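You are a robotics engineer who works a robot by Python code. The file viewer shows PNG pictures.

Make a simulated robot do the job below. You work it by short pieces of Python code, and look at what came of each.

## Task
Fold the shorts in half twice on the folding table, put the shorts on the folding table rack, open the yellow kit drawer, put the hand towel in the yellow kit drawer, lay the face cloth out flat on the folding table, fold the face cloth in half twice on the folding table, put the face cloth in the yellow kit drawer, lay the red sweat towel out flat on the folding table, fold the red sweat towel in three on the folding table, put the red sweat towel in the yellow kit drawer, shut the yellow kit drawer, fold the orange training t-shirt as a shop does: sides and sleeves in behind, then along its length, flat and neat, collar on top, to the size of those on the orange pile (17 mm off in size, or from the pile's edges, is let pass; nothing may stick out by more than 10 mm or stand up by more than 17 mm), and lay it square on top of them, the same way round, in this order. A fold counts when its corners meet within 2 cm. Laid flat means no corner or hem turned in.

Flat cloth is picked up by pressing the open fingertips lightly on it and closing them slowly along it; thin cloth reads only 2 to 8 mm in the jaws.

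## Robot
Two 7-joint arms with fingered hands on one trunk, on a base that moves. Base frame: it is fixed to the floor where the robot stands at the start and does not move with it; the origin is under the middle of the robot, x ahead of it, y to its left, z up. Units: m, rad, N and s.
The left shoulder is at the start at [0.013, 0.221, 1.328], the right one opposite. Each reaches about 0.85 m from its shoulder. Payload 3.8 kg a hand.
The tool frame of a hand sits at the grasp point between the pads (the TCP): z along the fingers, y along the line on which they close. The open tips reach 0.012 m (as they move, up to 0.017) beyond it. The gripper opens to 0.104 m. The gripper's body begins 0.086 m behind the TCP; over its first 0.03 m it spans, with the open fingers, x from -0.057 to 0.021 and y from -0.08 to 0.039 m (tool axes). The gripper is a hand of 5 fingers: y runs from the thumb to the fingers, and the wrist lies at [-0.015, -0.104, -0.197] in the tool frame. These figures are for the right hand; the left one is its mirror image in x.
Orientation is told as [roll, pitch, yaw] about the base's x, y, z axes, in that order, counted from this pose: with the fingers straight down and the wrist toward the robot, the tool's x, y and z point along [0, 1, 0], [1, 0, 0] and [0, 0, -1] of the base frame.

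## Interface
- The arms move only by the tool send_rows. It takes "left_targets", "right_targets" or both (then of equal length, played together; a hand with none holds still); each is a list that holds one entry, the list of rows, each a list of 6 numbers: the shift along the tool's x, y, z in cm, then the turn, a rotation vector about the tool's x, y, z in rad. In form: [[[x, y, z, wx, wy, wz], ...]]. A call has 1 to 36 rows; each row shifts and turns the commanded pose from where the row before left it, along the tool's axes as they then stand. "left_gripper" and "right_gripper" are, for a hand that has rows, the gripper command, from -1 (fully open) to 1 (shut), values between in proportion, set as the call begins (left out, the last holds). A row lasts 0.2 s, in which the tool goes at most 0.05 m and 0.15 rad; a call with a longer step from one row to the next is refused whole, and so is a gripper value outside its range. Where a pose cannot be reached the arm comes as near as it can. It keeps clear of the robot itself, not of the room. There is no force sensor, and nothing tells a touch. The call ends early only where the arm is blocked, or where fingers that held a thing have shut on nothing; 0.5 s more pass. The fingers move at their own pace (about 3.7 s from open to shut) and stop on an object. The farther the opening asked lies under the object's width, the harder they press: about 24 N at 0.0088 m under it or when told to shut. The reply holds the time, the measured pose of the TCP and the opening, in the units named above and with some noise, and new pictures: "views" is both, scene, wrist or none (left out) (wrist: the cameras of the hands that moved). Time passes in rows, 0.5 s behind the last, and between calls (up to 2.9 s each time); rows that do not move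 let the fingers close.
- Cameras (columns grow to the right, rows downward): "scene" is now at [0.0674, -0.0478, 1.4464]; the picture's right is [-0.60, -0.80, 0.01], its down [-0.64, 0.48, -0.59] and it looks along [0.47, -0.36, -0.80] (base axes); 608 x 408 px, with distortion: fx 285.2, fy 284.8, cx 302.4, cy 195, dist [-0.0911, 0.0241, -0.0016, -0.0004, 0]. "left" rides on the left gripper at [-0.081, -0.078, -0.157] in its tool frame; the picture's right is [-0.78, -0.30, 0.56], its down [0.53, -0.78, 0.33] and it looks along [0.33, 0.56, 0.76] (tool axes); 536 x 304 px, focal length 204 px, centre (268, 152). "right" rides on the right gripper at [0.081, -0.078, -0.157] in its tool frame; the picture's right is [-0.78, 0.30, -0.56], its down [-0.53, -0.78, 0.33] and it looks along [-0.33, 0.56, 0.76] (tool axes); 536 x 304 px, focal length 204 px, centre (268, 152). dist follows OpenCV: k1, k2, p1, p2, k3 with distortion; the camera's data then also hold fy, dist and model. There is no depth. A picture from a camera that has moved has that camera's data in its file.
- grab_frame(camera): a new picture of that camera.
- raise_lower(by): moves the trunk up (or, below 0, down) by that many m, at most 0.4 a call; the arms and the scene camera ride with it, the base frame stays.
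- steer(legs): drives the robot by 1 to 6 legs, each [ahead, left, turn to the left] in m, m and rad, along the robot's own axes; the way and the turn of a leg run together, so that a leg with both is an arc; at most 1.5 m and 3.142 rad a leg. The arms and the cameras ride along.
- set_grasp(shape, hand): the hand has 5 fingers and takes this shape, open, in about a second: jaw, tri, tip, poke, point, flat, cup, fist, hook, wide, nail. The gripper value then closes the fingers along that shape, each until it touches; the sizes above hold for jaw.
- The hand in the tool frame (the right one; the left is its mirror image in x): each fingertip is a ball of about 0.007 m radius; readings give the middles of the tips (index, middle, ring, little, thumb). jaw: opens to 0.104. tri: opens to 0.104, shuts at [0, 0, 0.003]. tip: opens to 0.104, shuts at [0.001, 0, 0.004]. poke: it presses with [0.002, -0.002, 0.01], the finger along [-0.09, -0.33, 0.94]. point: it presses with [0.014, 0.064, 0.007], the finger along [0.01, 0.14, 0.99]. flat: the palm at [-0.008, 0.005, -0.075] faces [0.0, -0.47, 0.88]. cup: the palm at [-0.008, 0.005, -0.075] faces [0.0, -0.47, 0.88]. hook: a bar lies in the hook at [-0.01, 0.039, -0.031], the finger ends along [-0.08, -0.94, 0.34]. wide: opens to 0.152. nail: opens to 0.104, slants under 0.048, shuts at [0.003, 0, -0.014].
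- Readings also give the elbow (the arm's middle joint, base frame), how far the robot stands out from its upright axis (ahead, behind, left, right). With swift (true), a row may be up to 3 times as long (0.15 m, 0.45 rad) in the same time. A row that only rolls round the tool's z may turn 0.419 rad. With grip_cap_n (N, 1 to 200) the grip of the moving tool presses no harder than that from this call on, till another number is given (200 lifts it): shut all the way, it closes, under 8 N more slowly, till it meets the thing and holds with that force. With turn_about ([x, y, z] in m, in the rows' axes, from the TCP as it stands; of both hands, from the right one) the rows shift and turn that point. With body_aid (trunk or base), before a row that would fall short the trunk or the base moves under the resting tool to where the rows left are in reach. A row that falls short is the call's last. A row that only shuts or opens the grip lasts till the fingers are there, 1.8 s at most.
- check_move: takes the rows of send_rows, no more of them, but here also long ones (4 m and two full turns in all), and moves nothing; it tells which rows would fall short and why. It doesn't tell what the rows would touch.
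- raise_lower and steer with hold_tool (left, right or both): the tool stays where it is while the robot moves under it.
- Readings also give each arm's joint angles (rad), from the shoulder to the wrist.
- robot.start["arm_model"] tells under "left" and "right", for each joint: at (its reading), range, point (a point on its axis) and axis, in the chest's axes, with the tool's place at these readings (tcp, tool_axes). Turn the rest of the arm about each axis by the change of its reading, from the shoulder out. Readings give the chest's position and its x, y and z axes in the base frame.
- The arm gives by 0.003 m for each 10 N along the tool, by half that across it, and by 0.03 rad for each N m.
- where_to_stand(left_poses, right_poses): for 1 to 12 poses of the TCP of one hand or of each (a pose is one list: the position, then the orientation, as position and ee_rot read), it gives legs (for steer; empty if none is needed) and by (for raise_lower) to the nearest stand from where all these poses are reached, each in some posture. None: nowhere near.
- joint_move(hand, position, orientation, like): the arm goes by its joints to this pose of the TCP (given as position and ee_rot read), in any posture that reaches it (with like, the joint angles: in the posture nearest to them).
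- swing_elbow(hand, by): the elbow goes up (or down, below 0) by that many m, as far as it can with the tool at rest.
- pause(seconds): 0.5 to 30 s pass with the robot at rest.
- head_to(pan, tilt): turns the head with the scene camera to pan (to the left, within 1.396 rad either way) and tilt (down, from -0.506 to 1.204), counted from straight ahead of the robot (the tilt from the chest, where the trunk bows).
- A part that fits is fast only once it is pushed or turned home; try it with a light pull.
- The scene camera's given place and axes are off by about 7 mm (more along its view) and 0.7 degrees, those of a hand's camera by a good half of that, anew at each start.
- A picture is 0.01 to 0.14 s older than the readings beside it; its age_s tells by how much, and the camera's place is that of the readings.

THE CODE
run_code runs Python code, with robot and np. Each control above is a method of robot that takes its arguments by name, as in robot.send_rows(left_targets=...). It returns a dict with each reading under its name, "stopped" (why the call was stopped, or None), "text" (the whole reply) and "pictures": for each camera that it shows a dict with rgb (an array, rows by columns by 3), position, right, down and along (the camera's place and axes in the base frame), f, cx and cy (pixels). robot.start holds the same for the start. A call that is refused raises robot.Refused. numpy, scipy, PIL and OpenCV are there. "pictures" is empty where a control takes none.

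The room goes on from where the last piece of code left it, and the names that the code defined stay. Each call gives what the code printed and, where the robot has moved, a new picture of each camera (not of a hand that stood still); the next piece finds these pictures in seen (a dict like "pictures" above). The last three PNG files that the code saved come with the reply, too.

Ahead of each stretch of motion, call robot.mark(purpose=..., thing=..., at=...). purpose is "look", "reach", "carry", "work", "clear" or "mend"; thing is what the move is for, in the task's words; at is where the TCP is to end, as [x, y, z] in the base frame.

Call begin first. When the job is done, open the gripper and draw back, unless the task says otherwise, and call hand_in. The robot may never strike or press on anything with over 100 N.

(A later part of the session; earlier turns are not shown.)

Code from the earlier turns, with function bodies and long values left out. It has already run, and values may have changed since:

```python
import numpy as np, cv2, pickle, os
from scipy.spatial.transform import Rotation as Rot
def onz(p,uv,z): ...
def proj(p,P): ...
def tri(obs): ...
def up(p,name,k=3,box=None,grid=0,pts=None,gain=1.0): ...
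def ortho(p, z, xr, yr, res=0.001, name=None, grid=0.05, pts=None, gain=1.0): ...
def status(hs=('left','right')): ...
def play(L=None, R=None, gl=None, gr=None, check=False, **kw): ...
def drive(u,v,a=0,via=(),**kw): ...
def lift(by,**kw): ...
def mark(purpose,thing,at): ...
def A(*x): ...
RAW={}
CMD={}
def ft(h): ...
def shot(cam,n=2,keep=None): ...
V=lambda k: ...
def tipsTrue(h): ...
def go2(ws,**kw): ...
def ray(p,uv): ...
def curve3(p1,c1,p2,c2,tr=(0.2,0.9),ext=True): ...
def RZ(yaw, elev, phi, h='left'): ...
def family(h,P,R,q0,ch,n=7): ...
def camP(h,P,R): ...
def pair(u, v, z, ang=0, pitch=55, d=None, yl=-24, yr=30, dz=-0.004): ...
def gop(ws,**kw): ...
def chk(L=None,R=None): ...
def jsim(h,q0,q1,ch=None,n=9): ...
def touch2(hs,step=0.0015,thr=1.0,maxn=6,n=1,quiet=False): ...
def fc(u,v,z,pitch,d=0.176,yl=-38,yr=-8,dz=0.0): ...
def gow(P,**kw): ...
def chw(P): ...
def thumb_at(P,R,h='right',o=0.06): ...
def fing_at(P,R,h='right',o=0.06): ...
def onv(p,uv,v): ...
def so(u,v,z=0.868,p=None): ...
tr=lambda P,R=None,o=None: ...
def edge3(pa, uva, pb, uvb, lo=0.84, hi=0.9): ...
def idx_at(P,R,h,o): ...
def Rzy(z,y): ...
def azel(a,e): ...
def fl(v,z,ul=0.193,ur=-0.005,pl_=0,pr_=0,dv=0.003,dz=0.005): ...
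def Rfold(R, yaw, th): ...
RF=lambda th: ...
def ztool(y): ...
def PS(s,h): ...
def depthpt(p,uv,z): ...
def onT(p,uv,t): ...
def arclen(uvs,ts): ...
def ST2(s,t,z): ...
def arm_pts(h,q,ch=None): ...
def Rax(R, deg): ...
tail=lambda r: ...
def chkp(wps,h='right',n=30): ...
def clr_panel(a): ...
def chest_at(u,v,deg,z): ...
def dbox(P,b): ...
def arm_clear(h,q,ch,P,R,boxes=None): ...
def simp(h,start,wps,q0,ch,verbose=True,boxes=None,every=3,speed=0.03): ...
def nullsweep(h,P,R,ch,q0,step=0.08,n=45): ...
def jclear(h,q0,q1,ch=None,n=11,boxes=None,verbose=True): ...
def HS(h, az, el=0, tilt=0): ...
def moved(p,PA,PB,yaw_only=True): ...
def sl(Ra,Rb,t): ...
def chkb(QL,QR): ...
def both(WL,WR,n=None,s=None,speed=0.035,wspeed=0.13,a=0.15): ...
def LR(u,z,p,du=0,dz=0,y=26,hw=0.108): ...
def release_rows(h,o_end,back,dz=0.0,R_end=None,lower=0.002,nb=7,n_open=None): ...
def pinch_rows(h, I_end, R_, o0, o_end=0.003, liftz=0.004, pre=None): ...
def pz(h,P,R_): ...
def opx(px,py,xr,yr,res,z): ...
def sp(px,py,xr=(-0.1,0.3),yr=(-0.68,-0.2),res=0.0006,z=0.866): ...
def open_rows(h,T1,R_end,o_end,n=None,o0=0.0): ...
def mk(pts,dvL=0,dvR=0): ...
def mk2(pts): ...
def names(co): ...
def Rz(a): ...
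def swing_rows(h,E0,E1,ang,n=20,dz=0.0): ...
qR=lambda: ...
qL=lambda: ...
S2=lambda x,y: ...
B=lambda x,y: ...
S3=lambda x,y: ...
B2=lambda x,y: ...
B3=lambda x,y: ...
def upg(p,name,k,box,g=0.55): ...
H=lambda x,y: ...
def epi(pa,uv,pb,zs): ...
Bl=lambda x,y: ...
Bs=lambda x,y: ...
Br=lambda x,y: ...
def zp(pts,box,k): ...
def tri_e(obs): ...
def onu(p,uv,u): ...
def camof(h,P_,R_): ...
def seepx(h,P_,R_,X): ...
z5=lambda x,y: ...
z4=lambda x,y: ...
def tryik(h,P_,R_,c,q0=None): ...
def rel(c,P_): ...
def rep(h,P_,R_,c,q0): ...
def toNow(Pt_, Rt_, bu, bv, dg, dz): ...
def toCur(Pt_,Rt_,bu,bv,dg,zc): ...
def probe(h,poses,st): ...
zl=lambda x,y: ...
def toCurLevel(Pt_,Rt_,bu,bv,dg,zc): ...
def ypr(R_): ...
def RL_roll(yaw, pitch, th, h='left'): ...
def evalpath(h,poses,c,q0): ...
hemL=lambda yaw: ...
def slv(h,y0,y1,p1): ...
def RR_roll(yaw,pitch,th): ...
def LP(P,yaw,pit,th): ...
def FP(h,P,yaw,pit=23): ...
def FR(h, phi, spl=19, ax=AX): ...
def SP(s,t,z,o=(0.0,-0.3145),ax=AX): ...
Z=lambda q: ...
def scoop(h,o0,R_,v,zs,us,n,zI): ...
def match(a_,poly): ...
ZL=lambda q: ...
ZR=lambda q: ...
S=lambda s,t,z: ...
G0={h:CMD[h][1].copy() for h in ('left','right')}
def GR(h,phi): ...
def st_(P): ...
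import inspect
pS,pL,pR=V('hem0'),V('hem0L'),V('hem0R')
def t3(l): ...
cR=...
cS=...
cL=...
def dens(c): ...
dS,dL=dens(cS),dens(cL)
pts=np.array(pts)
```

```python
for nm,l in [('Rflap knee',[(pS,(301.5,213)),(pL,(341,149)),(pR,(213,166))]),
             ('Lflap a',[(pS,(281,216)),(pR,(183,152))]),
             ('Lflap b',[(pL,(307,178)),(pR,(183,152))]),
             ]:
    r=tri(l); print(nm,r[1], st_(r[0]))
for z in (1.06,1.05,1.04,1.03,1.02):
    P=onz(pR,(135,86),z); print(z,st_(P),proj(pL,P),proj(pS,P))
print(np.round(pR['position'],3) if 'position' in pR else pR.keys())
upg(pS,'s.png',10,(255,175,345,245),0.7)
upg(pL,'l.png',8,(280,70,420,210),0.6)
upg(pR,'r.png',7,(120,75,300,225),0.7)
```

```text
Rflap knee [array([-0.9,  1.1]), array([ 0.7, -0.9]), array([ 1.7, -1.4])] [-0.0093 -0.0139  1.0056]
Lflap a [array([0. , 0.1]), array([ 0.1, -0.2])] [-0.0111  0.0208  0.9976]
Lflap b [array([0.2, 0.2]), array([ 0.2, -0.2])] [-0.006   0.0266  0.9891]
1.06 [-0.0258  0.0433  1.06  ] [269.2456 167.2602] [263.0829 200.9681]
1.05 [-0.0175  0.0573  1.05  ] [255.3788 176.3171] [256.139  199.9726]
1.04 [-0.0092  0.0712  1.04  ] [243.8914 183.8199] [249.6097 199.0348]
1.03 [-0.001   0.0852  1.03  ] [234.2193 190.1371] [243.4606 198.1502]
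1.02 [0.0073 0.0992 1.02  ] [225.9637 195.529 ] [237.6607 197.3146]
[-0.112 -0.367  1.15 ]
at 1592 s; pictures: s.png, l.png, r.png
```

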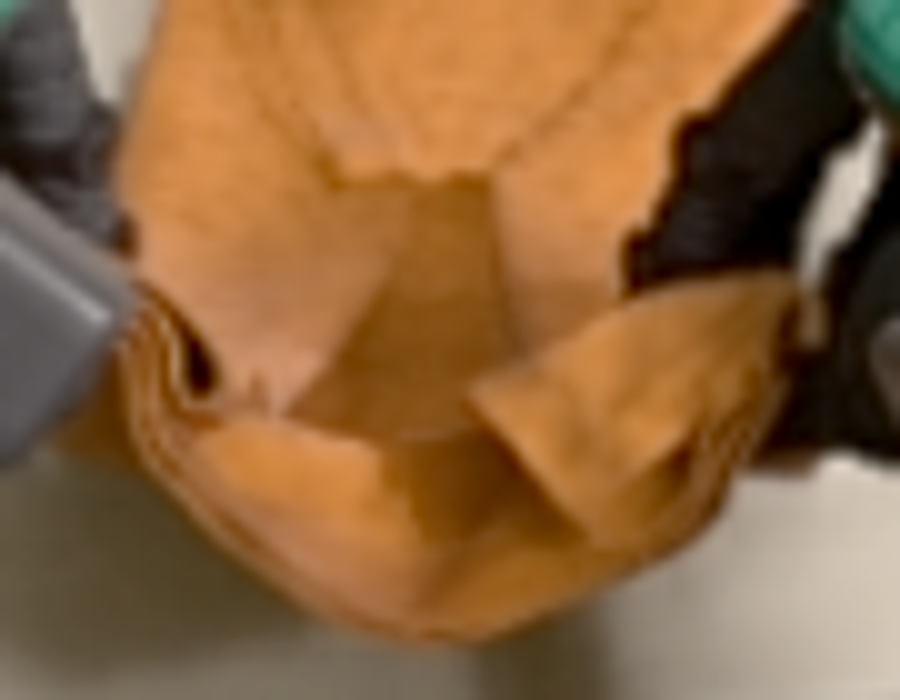

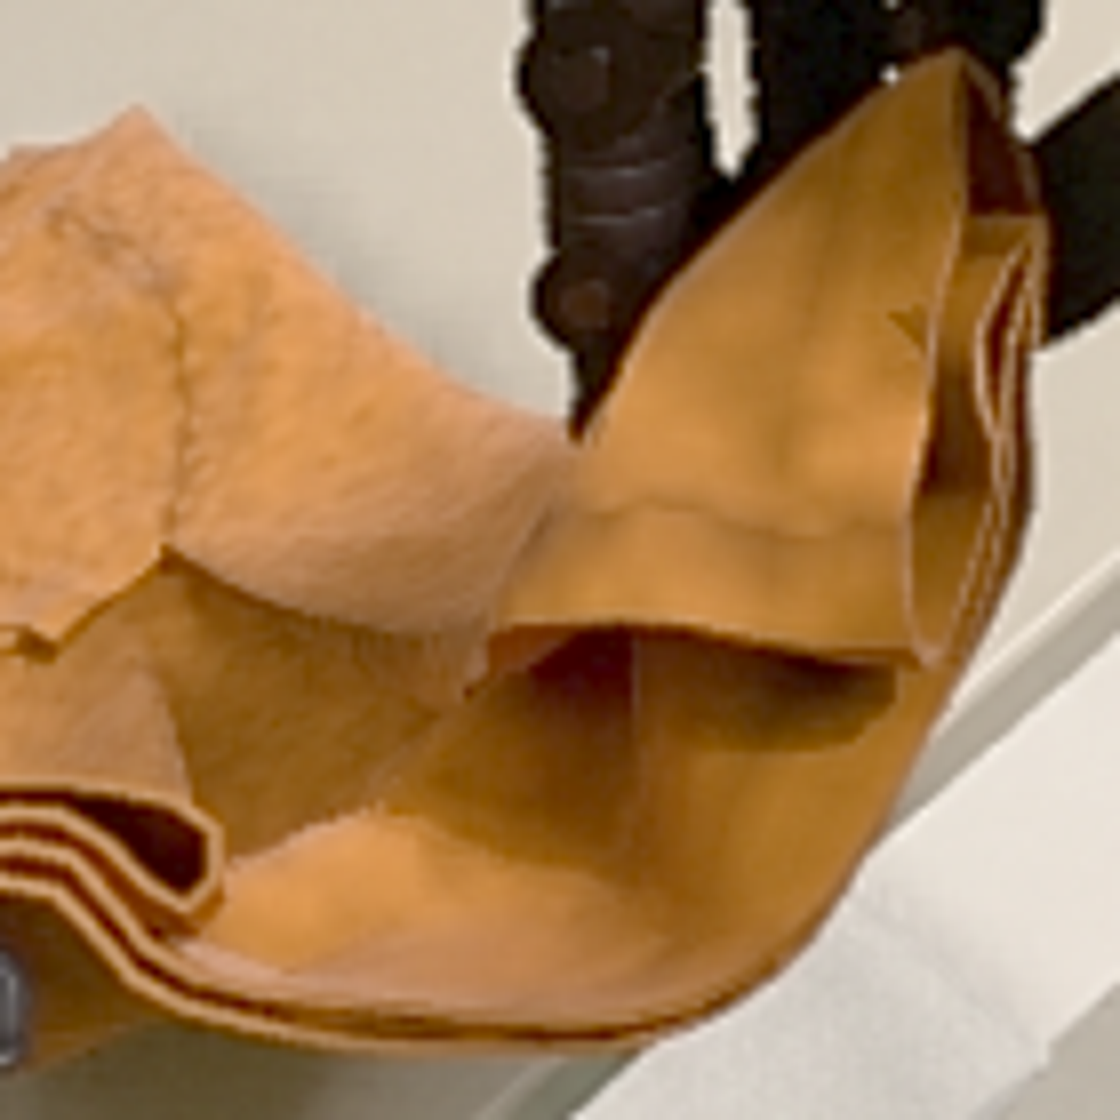

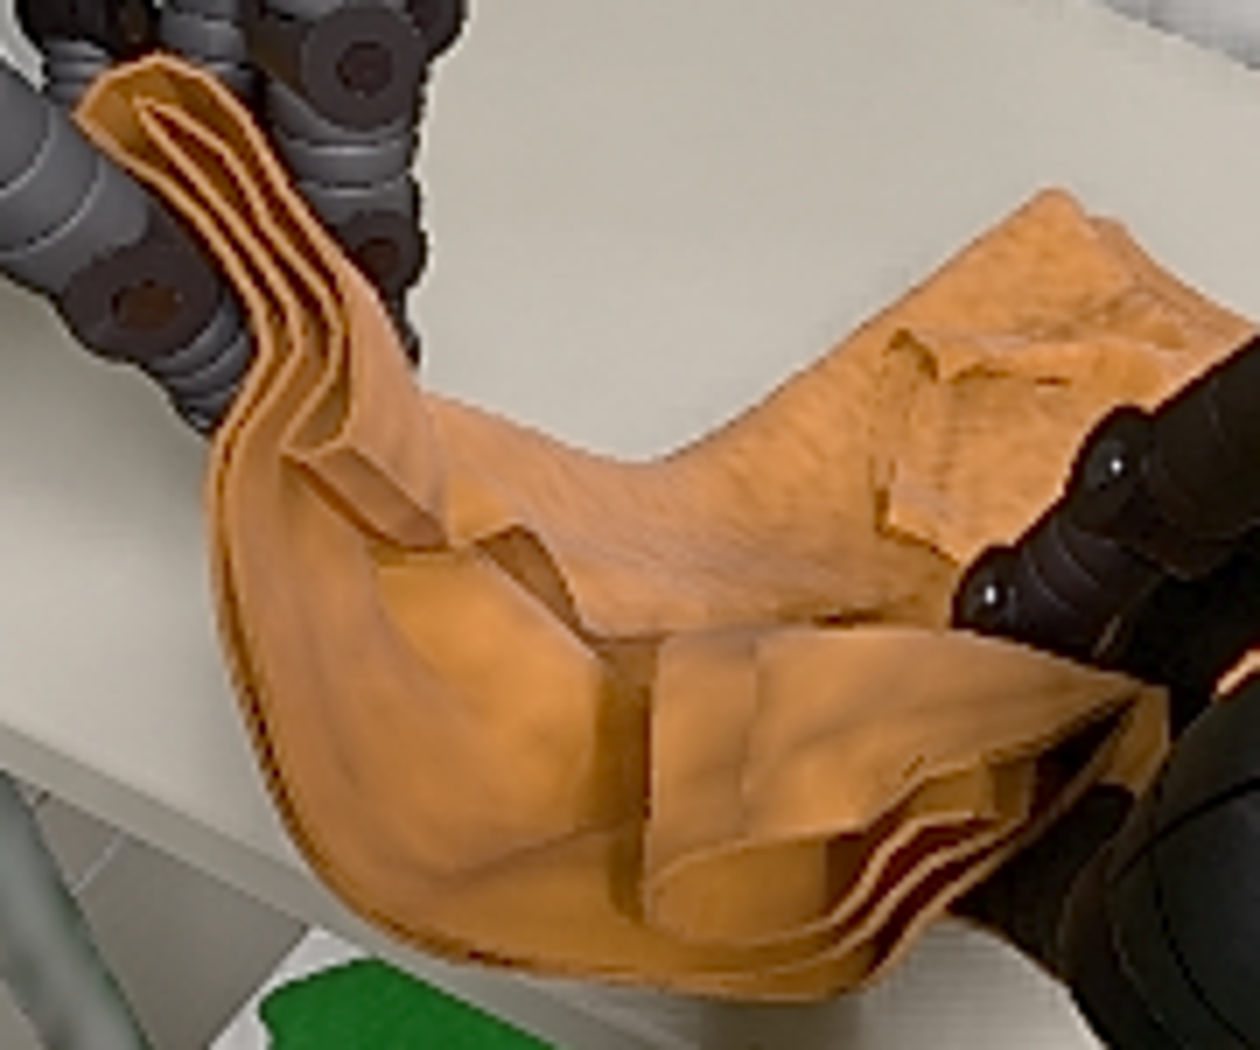

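```python
def GR2(h,phi,unroll=0.0):
    R_=GR(h,phi)
    return R_@Rot.from_rotvec([0,np.radians(unroll),0]).as_matrix()
for u_ in (-8,0,8):
    R_=GR2('right',72,u_); print(u_,ypr(R_), st_(S(0.24,-0.066,0.9)+R_@A(0.081,-0.078,-0.157)))
print(st_(S(0.24,0.066,0.9)+GR('left',72)@A(-0.081,-0.078,-0.157)))
```

```text
-8 (np.float64(1.4), array([11. , 22.2, -2.2])) [ 0.1926 -0.0638  1.0872]
0 (np.float64(-0.4), array([11.7, 30. , -3.1])) [ 0.1989 -0.0876  1.0875]
8 (np.float64(-2.5), array([12.6, 37.8, -4.3])) [ 0.2046 -0.1114  1.0843]
[0.2068 0.0312 1.087 ]
at 1592 s; pictures: none, as the robot has not moved
```

```python
WL=[(S(0.000,0.064,1.030),GR2('left',50)),(S(0.045,0.066,1.036),GR2('left',55)),(S(0.095,0.067,1.026),GR2('left',60))]
WR=[(S(0.002,-0.063,1.020),GR2('right',52,-4)),(S(0.045,-0.065,1.028),GR2('right',57,-9)),(S(0.095,-0.066,1.018),GR2('right',62,-12))]
QL,QR=both(WL,WR,n=12)
if chkb(QL,QR):
    mark('work','orange training t-shirt',WL[-1][0])
    play(L=QL,R=QR); status()
    pS=shot('scene',3,'hem1'); pL=shot('left',2,'hem1L'); pR=shot('right',2,'hem1R')
    up(pS,'s.png',8,(250,110,360,240),grid=10); up(pL,'l.png',5,(200,50,440,240),grid=10); up(pR,'r.png',5,(90,50,330,240),grid=10)
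```

```text
left max step 1.4 0.023
right max step 1.45 0.033
['every row is in reach']
t 1595.2 base [-0.3804 -0.2904 -0.0705] chest [-0.4035 -0.2899  1.2924] trunk [-0.363, 0.093] out [0.54, 0.38, 0.34, 0.36]
  left [ 0.1052 -0.2508  1.0252] err [ 0.8708 -0.1505 -0.8   ] mm [-0.    -0.003 -0.005] open 0.0 q [0.436, 0.204, -0.326, 1.937, 0.433, -1.63, 0.346] elb [-0.2027 -0.0328  1.039 ]
  right [ 0.0838 -0.382   1.0186] err [0.3093 0.0355 0.6   ] mm [-0.003 -0.005 -0.001] open 0.0 q [0.361, 0.246, -0.386, 2.019, 0.401, -1.52, 0.489] elb [-0.2639 -0.5823  1.0311]
at 1596 s; pictures: scene, right, left, s.png, l.png, r.png
```

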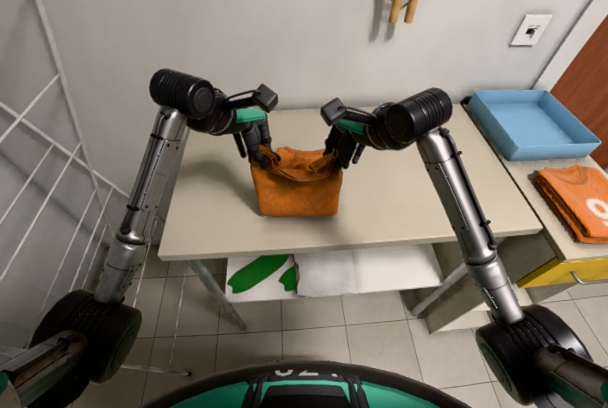

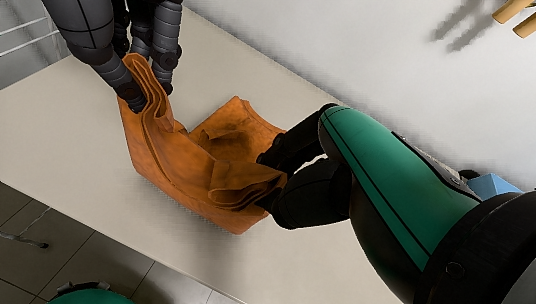

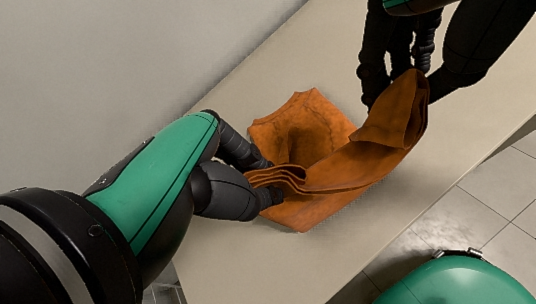

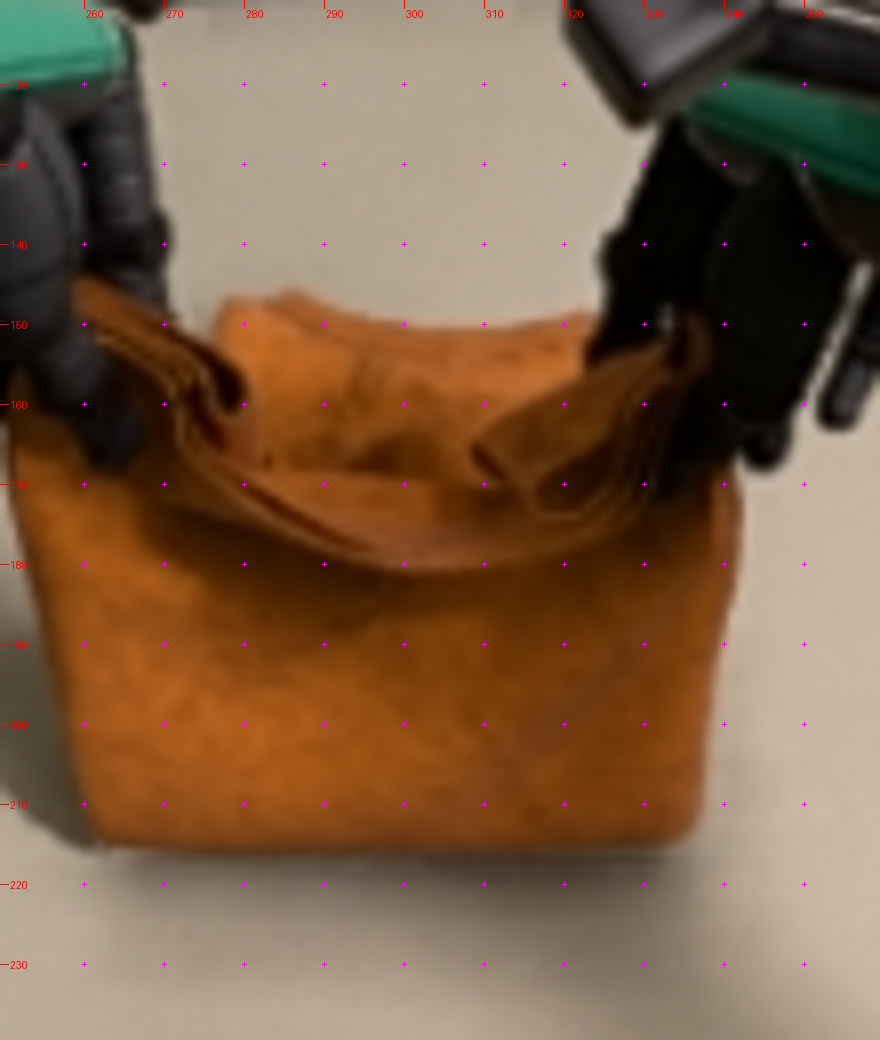

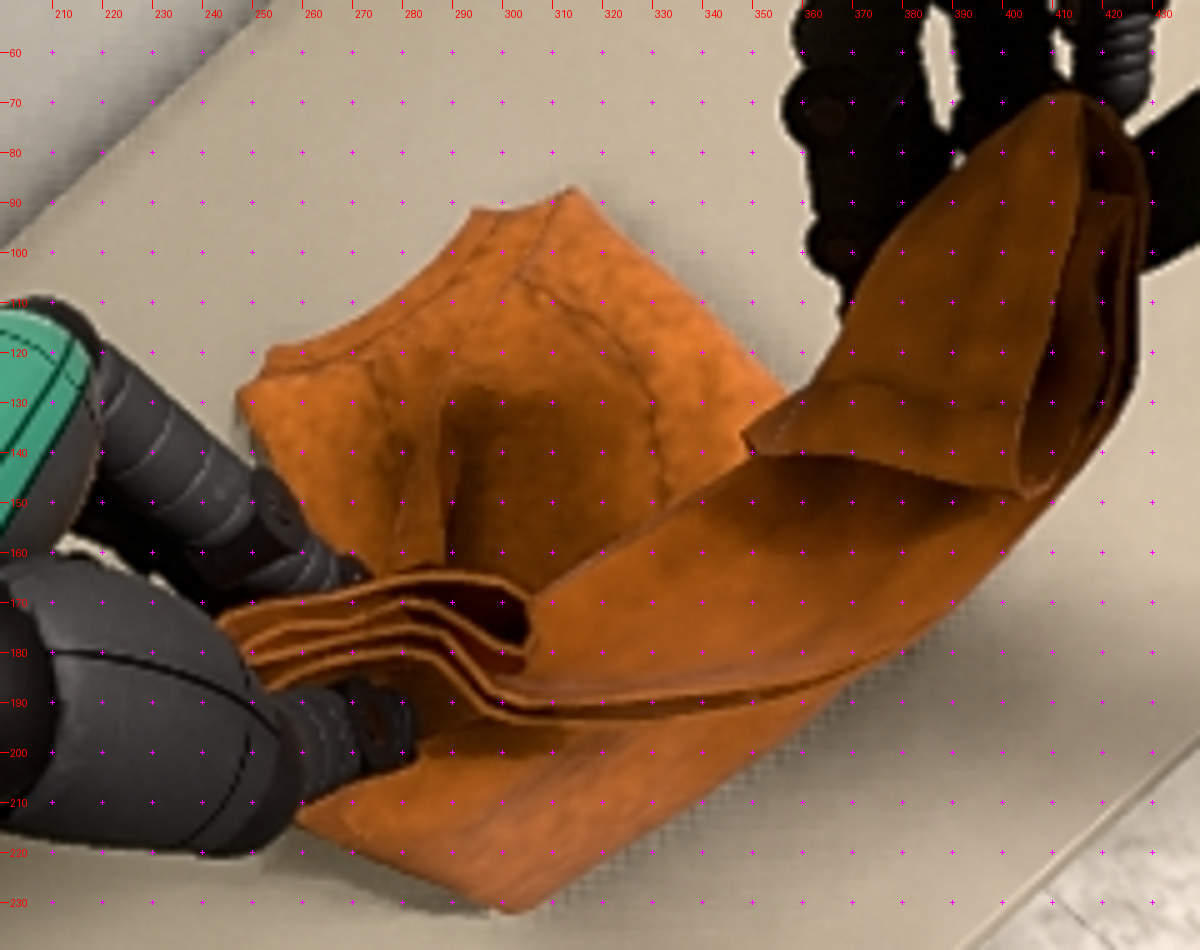

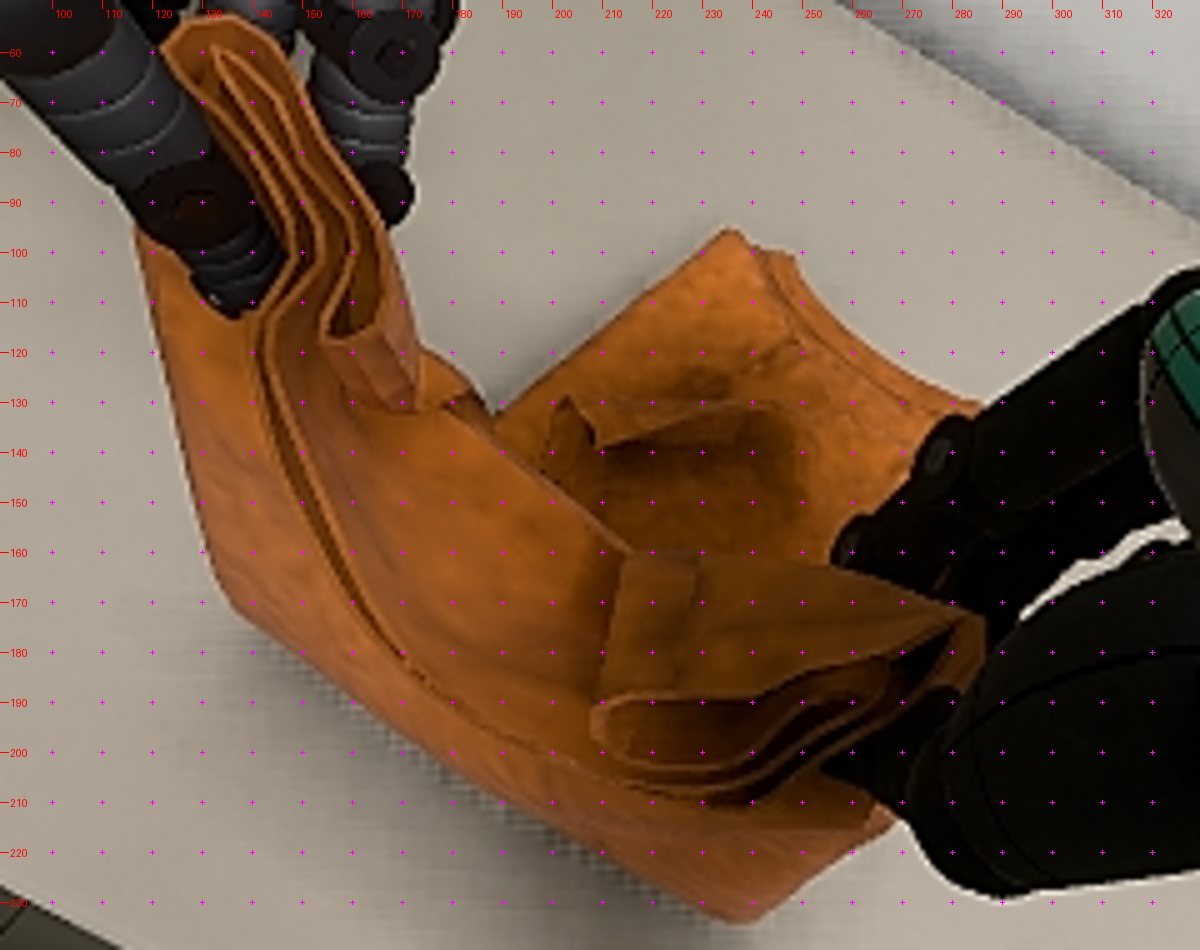

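```python
for nm,l in [('Lsh',[(pS,(278,146.8)),(pL,(247,128)),(pR,(236,95.5))]),
             ('Ltip',[(pS,(286.5,145.5)),(pL,(254,118.5)),(pR,(247,100.5))]),
             ('Rtip',[(pS,(323,148.5)),(pL,(294.5,91.5))]),
             ('Rcorner',[(pS,(336,149.5)),(pL,(415,68.5)),(pR,(284,173))]),
             ('Lcorner',[(pS,(257.5,145)),(pR,(127,56))]),
             ('Lbottom',[(pS,(260.5,213)),(pL,(302,231)),(pR,(135,168))]),
             ('Rbottom',[(pS,(336,213)),(pR,(239,233))]),
             ('Ledge',[(pS,(250.5,163)),(pR,(117,96)),(pL,(259,213))]),
             ('Redge',[(pS,(342,173)),(pR,(268,214))]),
             ('Rflap',[(pS,(315,171)),(pL,(404,148)),(pR,(208,195))]),
             ('Lflap',[(pS,(278,160.5)),(pL,(304,181)),(pR,(155,117))]),
             ]:
    r=tri(l); print(nm,st_(r[0]),np.round(r[1],1).tolist())
print('Rsh',st_(onz(pL,(314.5,87),0.865)), 'Rtip',st_(onz(pL,(294.5,91.5),0.863)),'Ltip',st_(onz(pL,(254,118.5),0.863)),'Lsh',st_(onz(pL,(247,128),0.865)))
for h in ('left','right'): print(np.array([st_(t) for t in tipsTrue(h)]))
```

```text
Lsh [0.2977 0.0784 0.8726] [[-0.2, 0.5], [0.2, -0.7], [-0.1, -0.4]]
Ltip [0.3096 0.0561 0.8687] [[-0.2, 0.3], [0.4, -0.1], [0.3, -0.6]]
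Rtip [ 0.316  -0.0468  0.8591] [[-0.3, 0.3], [0.0, -0.6]]
Rcorner [ 0.0918 -0.0686  1.0679] [[0.0, 0.0], [-0.1, -0.5], [-0.4, 0.2]]
Lcorner [0.0954 0.0737 1.0629] [[0.3, 0.8], [0.1, -2.3]]
Lbottom [0.0696 0.0853 0.8808] [[0.3, -0.1], [-0.5, 0.4], [0.1, 0.3]]
Rbottom [ 0.0872 -0.0855  0.8755] [[-0.2, 0.0], [0.2, 0.1]]
Ledge [0.0839 0.0879 1.0213] [[1.6, 2.6], [-3.2, -5.8], [-0.7, -2.2]]
Redge [ 0.0814 -0.0835  1.0182] [[-0.5, 0.1], [1.0, 0.5]]
Rflap [ 0.0564 -0.0349  1.0451] [[0.6, 0.6], [0.8, -1.0], [-1.5, -2.4]]
Lflap [0.0786 0.0355 1.042 ] [[-0.0, 1.1], [0.4, -2.9], [-2.0, -1.7]]
Rsh [ 0.2891 -0.0804  0.865 ] Rtip [ 0.3113 -0.0451  0.863 ] Ltip [0.3149 0.0572 0.863 ] Lsh [0.3029 0.0804 0.865 ]
[[0.1013 0.0592 1.0198]
 [0.102  0.0762 1.0163]
 [0.0991 0.0949 1.0178]
 [0.1037 0.1098 1.0264]
 [0.0876 0.068  1.0202]]
[[ 0.1022 -0.0539  1.02  ]
 [ 0.107  -0.072   1.0138]
 [ 0.1048 -0.0903  1.0128]
 [ 0.1106 -0.1075  1.0212]
 [ 0.0897 -0.0643  1.0205]]
at 1596 s; pictures: none, as the robot has not moved
```

```python
for ph in (72,80,88,96):
    WL=[(S(0.15,0.067,1.0),GR2('left',60+(ph-60)*0.4)),(S(0.20,0.067,0.955),GR2('left',60+(ph-60)*0.8)),(S(0.232,0.067,0.905),GR2('left',ph))]
    WR=[(S(0.145,-0.066,0.995),GR2('right',62+(ph-60)*0.4,-12)),(S(0.192,-0.066,0.952),GR2('right',62+(ph-60)*0.8,-12)),(S(0.222,-0.066,0.905),GR2('right',ph+2,-12))]
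    QL,QR=both(WL,WR,n=12); print(ph,ypr(QL[-1][1]),ypr(QR[-1][1])); chkb(QL,QR)
```

```text
72 (np.float64(-13.5), array([ 16.4, -13.8,   2. ])) (np.float64(1.5), array([12.8, 18.7, -2.1]))
left max step 1.87 0.025
right max step 1.79 0.025
['every row is in reach']
80 (np.float64(-11.5), array([ 24.6, -14.1,   3.1])) (np.float64(-1.2), array([21.1, 19.8, -3.7]))
left max step 1.87 0.042
right max step 1.79 0.042
['left hand would fall short: row 12 (row 12: the arm is stretched; short by 0.006 m and 0.0 rad; the last pose is in reach with the trunk moved by -0.15 m; with body_aid the robot looks for a place from which the rows are in reach)']
88 (np.float64(-9.5), array([ 32.8, -14.1,   4.2])) (np.float64(-4.2), array([29.5, 20.4, -5.4]))
left max step 1.87 0.059
right max step 1.79 0.059
['left hand would fall short: row 10, 11, 12 (row 10: the arm is stretched; short by 0.012 m and 0.017 rad; the last pose is in reach with the trunk moved by -0.2 m; with body_aid the robot looks for a place from which the rows are in reach)']
96 (np.float64(-7.4), array([ 41. , -13.8,   5.2])) (np.float64(-7.3), array([37.9, 20.6, -7.2]))
left max step 1.96 0.071
right max step 1.87 0.071
['left hand would fall short: row 9, 10, 11, 12 (row 9: the arm is stretched; short by 0.015 m and 0.035 rad; the last pose is in reach with the trunk moved by -0.2 m; with body_aid the robot looks for a place from which the rows are in reach)', 'right hand would fall short: row 11, 12 (row 11: the arm is stretched; short by 0.014 m and 0.035 rad; the last pose is in reach with the trunk moved by -0.05 m; with body_aid the robot looks for a place from which the rows are in reach)']
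at 1596 s; pictures: scene
```

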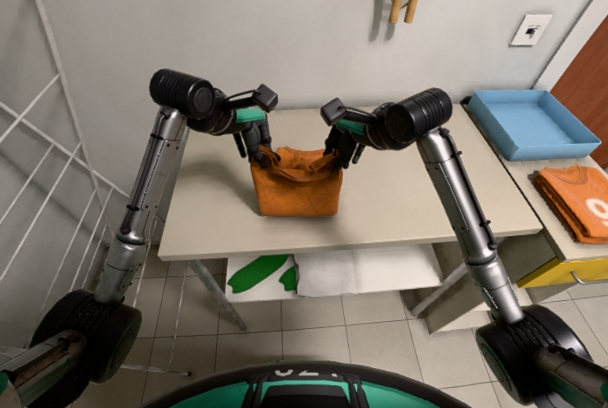

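```python
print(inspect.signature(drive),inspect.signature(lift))
mark('work','orange training t-shirt',S(0.23,0.067,0.905))
drive(-0.332,-0.296,-4,hold_tool='both'); status()
for ph in (88,96):
    WL=[(S(0.15,0.067,1.0),GR2('left',60+(ph-60)*0.4)),(S(0.20,0.067,0.955),GR2('left',60+(ph-60)*0.8)),(S(0.232,0.067,0.905),GR2('left',ph))]
    WR=[(S(0.145,-0.066,0.995),GR2('right',62+(ph-60)*0.4,-12)),(S(0.192,-0.066,0.952),GR2('right',62+(ph-60)*0.8,-12)),(S(0.222,-0.066,0.905),GR2('right',ph+2,-12))]
    QL,QR=both(WL,WR,n=12); print(ph,ypr(QL[-1][1]),ypr(QR[-1][1])); chkb(QL,QR)
print(st_(CMD['left'][0]),st_(CMD['right'][0]))
```

```text
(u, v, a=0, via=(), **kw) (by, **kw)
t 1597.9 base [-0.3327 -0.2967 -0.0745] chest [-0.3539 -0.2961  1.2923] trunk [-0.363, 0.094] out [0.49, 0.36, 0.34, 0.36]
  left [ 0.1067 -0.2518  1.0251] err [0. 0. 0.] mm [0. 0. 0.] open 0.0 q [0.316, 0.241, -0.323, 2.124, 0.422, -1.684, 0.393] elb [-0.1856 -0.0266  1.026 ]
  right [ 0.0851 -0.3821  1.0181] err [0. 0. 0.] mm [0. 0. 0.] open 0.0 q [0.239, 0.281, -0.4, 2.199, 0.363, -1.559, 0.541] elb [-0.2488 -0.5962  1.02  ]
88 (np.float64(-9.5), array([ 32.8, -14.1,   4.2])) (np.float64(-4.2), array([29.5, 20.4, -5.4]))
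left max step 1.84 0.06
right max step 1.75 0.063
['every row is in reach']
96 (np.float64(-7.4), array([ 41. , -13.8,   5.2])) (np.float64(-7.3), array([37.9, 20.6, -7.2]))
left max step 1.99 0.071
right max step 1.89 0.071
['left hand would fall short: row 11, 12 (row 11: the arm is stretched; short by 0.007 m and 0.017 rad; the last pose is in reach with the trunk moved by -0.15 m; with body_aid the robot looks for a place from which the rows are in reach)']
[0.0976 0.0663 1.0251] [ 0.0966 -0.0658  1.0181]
at 1598 s; pictures: scene
```

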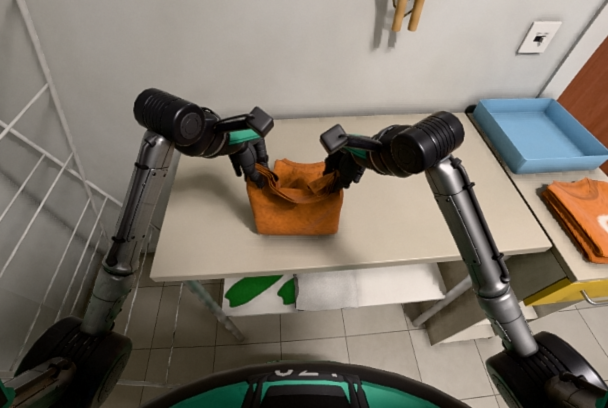

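```python
WL=[(S(0.148,0.067,1.0),GR2('left',72)),(S(0.190,0.067,0.960),GR2('left',84)),(S(0.215,0.067,0.922),GR2('left',90))]
WR=[(S(0.143,-0.066,0.995),GR2('right',74,-12)),(S(0.183,-0.066,0.957),GR2('right',87,-12)),(S(0.205,-0.066,0.922),GR2('right',93,-12))]
QL,QR=both(WL,WR,n=12)
if chkb(QL,QR):
    play(L=QL,R=QR); status()
    pS=shot('scene',3,'hem2'); pL=shot('left',2,'hem2L'); pR=shot('right',2,'hem2R')
    up(pS,'s.png',8,(245,130,360,250),grid=10); up(pL,'l.png',4,(180,40,460,280),grid=10); up(pR,'r.png',4,(70,40,350,280),grid=10)
```

```text
left max step 1.61 0.057
right max step 1.48 0.06
['every row is in reach']
t 1603.1 base [-0.3327 -0.2967 -0.0745] chest [-0.3541 -0.2962  1.2922] trunk [-0.363, 0.094] out [0.64, 0.36, 0.3, 0.36]
  left [ 0.2227 -0.27    0.9225] err [-0.0921 -0.5026  0.5   ] mm [ 0.004  0.003 -0.003] open 0.0 q [0.977, 0.087, -0.588, 0.787, 0.752, -1.531, 0.257] elb [-0.046  -0.0884  1.1419]
  right [ 0.192  -0.3989  0.922 ] err [-0.1357  0.3392  0.    ] mm [-0.001 -0.001  0.003] open 0.0 q [0.784, 0.176, -0.504, 1.1, 0.782, -1.524, 0.403] elb [-0.1164 -0.5734  1.0989]
at 1605 s; pictures: scene, right, left, s.png, l.png, r.png
```

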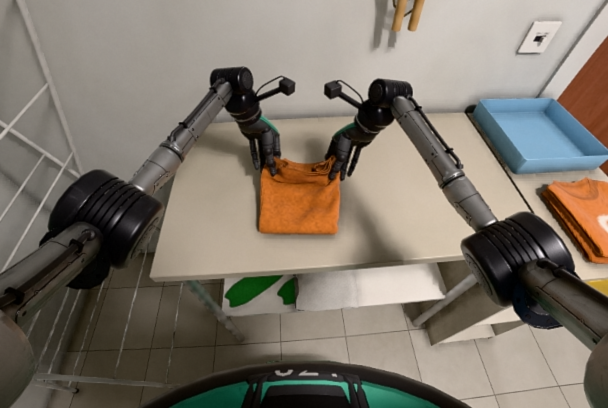

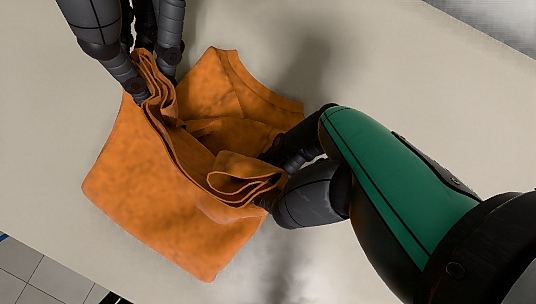

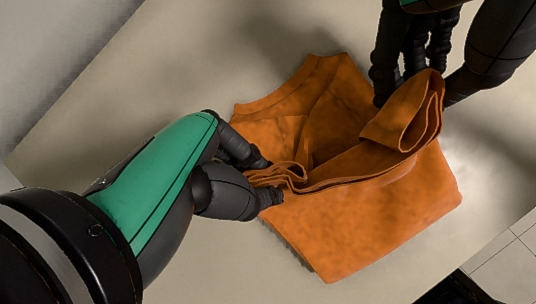

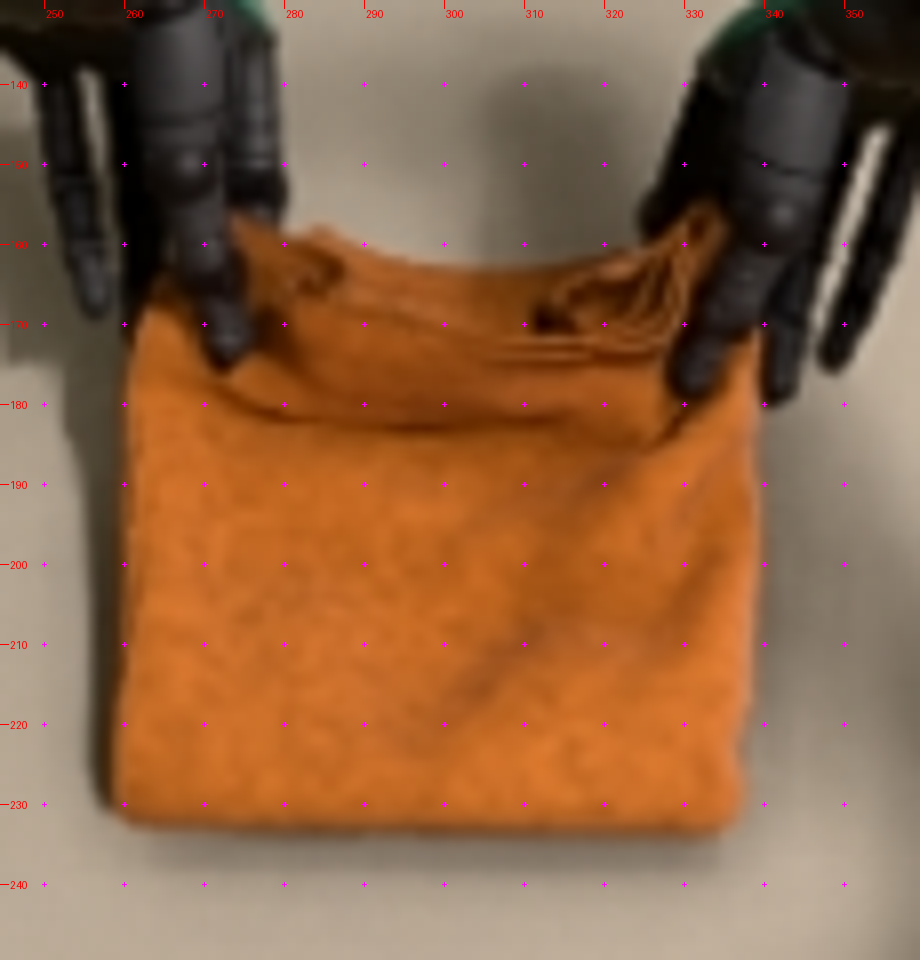

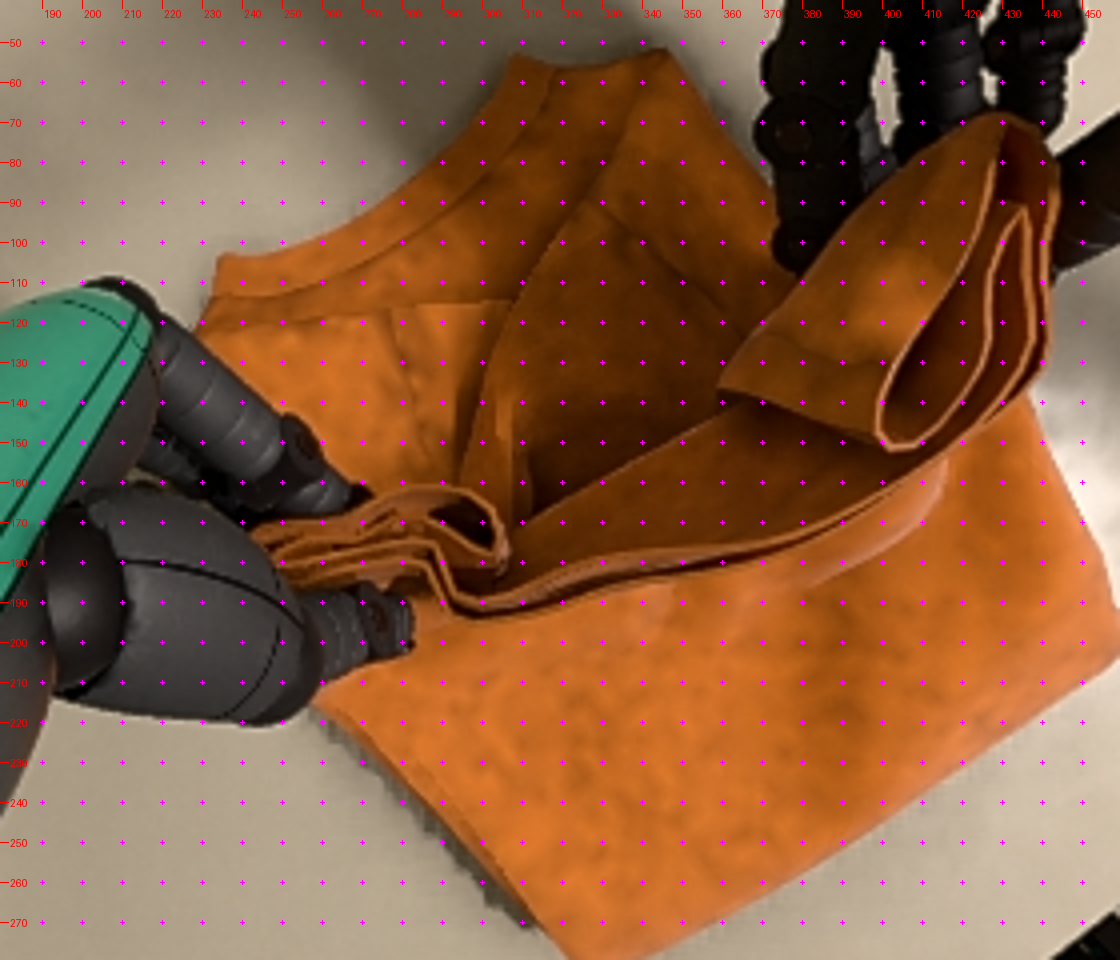

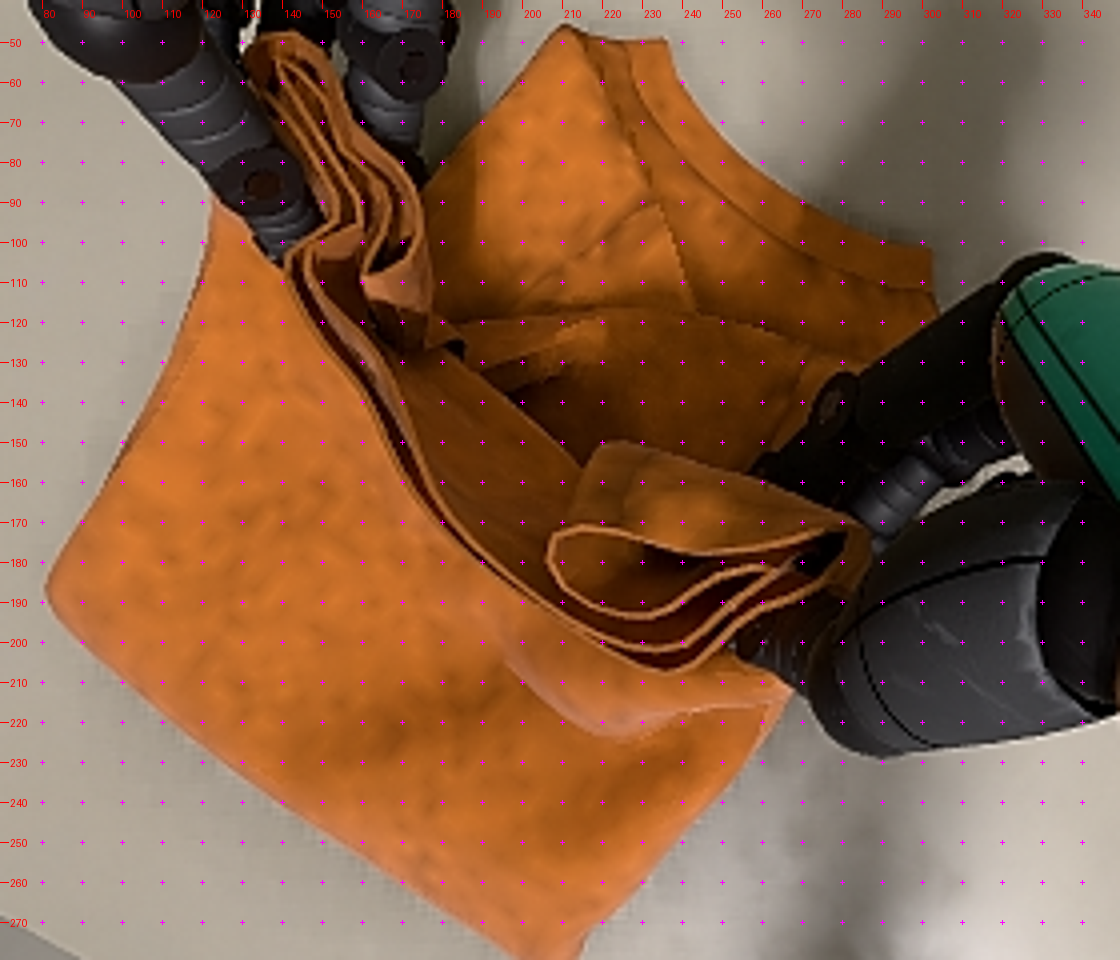

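```python
for nm,l in [('Lsh',[(pL,(226.5,122)),(pR,(210.5,45.5))]),
             ('Ltip',[(pS,(284,158)),(pL,(234,103)),(pR,(236,49))]),
             ('Rtip',[(pL,(308,52.5)),(pR,(302,102))]),
             ('Rcorner',[(pS,(333,155)),(pL,(431,68)),(pR,(283,172))]),
             ('Lcorner',[(pS,(272.5,155.5)),(pR,(136,49))]),
             ('Lbottom',[(pS,(259,231)),(pL,(326,283)),(pR,(81,188))]),
             ('Rbottom',[(pS,(336,232)),(pR,(208,282)),(pL,(461,200))]),
             ]:
    r=tri(l); print(nm,st_(r[0]),np.round(r[1],1).tolist())
print('Rsh',st_(onz(pL,(346,51.5),0.865)))
for uv in [(258.3,225),(259,215),(260,200),(260.3,185),(261,172),(337.7,228),(338.5,210),(339.5,195),(339,180),(270,233),(300,233.6),(330,234)]:
    z=np.interp(uv[1],[170,185,200,232],[0.92,0.90,0.885,0.872]); print(uv,st_(onz(pS,uv,z)))
```

```text
Lsh [0.297  0.0758 0.8784] [[0.5, 0.9], [0.7, -0.8]]
Ltip [0.3164 0.0583 0.8619] [[0.3, 0.1], [-0.4, -0.1], [-0.4, -0.1]]
Rtip [ 0.3126 -0.047   0.8637] [[0.0, 0.0], [0.0, -0.0]]
Rcorner [ 0.2278 -0.0686  0.9702] [[0.2, -0.0], [-0.1, 0.1], [-0.5, -0.3]]
Lcorner [0.2339 0.0723 0.9542] [[-0.7, -0.9], [2.1, 3.6]]
Lbottom [0.0783 0.0871 0.872 ] [[-1.1, -0.8], [-1.0, 0.1], [2.4, 3.0]]
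Rbottom [ 0.0857 -0.0854  0.8767] [[0.1, -0.2], [0.1, 0.9], [-1.3, 0.2]]
Rsh [ 0.2878 -0.0815  0.865 ]
(258.3, 225) [0.09   0.088  0.8748]
(259, 215) [0.1141 0.0902 0.8789]
(260, 200) [0.152  0.0938 0.885 ]
(260.3, 185) [0.185  0.0971 0.9   ]
(261, 172) [0.2108 0.0979 0.9173]
(337.7, 228) [ 0.0977 -0.089   0.8736]
(338.5, 210) [ 0.1415 -0.0897  0.8809]
(339.5, 195) [ 0.1783 -0.0908  0.89  ]
(339, 180) [ 0.2102 -0.0878  0.9067]
(270, 233) [0.0735 0.0592 0.872 ]
(300, 233.6) [ 0.0776 -0.0068  0.872 ]
(330, 234) [ 0.0819 -0.0725  0.872 ]
at 1605 s; pictures: none, as the robot has not moved
```

```python
def curve3(pa,ca,pb,cb,z0=0.86,z1=0.95):
    db=dens(np.array(cb,float)); out=[]
    for uv in ca:
        best=None
        for z in np.arange(z0,z1,0.0005):
            P=onz(pa,uv,z); e=np.linalg.norm(db-np.array(proj(pb,P)).ravel()[:2],axis=1).min()
            if best is None or e<best[0]: best=(e,P)
        print(uv,st_(best[1]),round(best[0],1)); out.append(best[1])
    return out
print('left edge')
curve3(pR,[(122.5,92),(121,105),(115,123),(106,142),(95,162),(84,181)],pL,[(250,208),(257,215),(270,225),(285,241),(300,257),(315,272),(325,283)])
print('right edge')
curve3(pL,[(437,139),(444,153),(451,167),(457,182),(460,195)],pR,[(272,204),(267,212),(260,224),(251,236),(240,248),(228,261),(216,275),(209,283)])
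```

```text
left edge
(122.5, 92) [0.1967 0.0978 0.9075] 0.1
(121, 105) [0.184  0.0972 0.8985] 0.0
(115, 123) [0.164  0.0954 0.891 ] 0.1
(106, 142) [0.141  0.0932 0.886 ] 0.1
(95, 162) [0.1173 0.089  0.8855] 0.1
(84, 181) [0.095  0.0852 0.8855] 0.2
right edge
(437, 139) [ 0.1618 -0.0888  0.899 ] 0.0
(444, 153) [ 0.1462 -0.0876  0.8975] 0.1
(451, 167) [ 0.1307 -0.0862  0.8965] 0.1
(457, 182) [ 0.1123 -0.0856  0.8915] 0.1
(460, 195) [ 0.0937 -0.0859  0.882 ] 0.1
at 1605 s; pictures: none, as the robot has not moved
```

```python
for ph in (90,86,82,78):
    WL=[(S(0.258,0.055,0.899),GR2('left',ph))]
    WR=[(S(0.228,-0.064,0.899),GR2('right',ph+3,-12))]
    QL,QR=both(WL,WR,n=8); print(ph,ypr(QL[-1][1]),ypr(QR[-1][1])); chkb(QL,QR)
    print(st_(QL[-1][0]+QL[-1][1]@A(-0.081,-0.078,-0.157)),st_(QR[-1][0]+QR[-1][1]@A(0.081,-0.078,-0.157)))
```

```text
90 (np.float64(-8.9), array([ 34.8, -14.1,   4.4])) (np.float64(-5.4), array([32.6, 20.5, -6.1]))
left max step 0.74 0.0
right max step 0.48 0.0
['left hand would fall short: row 5, 6, 7 (row 5: the arm is stretched; short by 0.003 m and 0.0 rad; the last pose is in reach with the trunk moved by -0.05 m; with body_aid the robot looks for a place from which the rows are in reach)']
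[0.2842 0.0202 1.0871] [ 0.2472 -0.05    1.0906]
86 (np.float64(-10.0), array([ 30.7, -14.2,   3.9])) (np.float64(-3.8), array([28.4, 20.4, -5.2]))
left max step 0.74 0.01
right max step 0.48 0.01
['left hand would fall short: row 7 (row 7: the arm is stretched; short by 0.004 m and 0.0 rad; the last pose is in reach with the trunk moved by -0.15 m; with body_aid the robot looks for a place from which the rows are in reach)']
[0.2711 0.0202 1.0885] [ 0.2338 -0.05    1.0915]
82 (np.float64(-11.0), array([ 26.6, -14.2,   3.4])) (np.float64(-2.3), array([24.2, 20.1, -4.4]))
left max step 0.74 0.021
right max step 0.48 0.021
['every row is in reach']
[0.2578 0.0202 1.089 ] [ 0.2204 -0.05    1.0915]
78 (np.float64(-12.0), array([ 22.5, -14.1,   2.8])) (np.float64(-0.9), array([20. , 19.7, -3.5]))
left max step 0.74 0.031
right max step 0.48 0.031
['every row is in reach']
[0.2445 0.0202 1.0885] [ 0.207  -0.05    1.0905]
at 1609 s; pictures: scene
```

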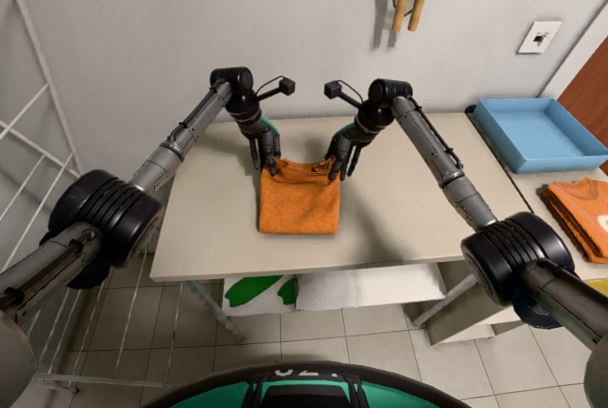

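```python
WL=[(S(0.236,0.060,0.914),GR2('left',86)),(S(0.250,0.055,0.899),GR2('left',84))]
WR=[(S(0.215,-0.065,0.914),GR2('right',93,-12)),(S(0.224,-0.064,0.899),GR2('right',92,-12))]
QL,QR=both(WL,WR,n=8)
if chkb(QL,QR):
    play(L=QL,R=QR); status()
    pS=shot('scene',3,'hem3'); pL=shot('left',2,'hem3L'); pR=shot('right',2,'hem3R')
    up(pS,'s.png',8,(245,130,360,250),grid=10); up(pL,'l.png',3,(170,10,536,304),grid=10); up(pR,'r.png',3,(20,10,380,304),grid=10)
```

```text
left max step 0.67 0.019
right max step 0.59 0.005
['every row is in reach']
t 1613.9 base [-0.3327 -0.2967 -0.0745] chest [-0.3542 -0.2963  1.2922] trunk [-0.363, 0.094] out [0.67, 0.36, 0.3, 0.36]
  left [ 0.2554 -0.2866  0.8992] err [-0.141   0.1443  0.2   ] mm [ 0.006 -0.003 -0.004] open 0.0 q [1.058, -0.003, -0.593, 0.536, 0.723, -1.311, 0.161] elb [-0.0374 -0.116   1.1631]
  right [ 0.2111 -0.4     0.8997] err [-0.1169  0.2804  0.7   ] mm [0.001 0.002 0.003] open 0.0 q [0.84, 0.131, -0.511, 0.918, 0.771, -1.428, 0.325] elb [-0.1037 -0.5601  1.11  ]
at 1615 s; pictures: scene, right, left, s.png, l.png, r.png
```

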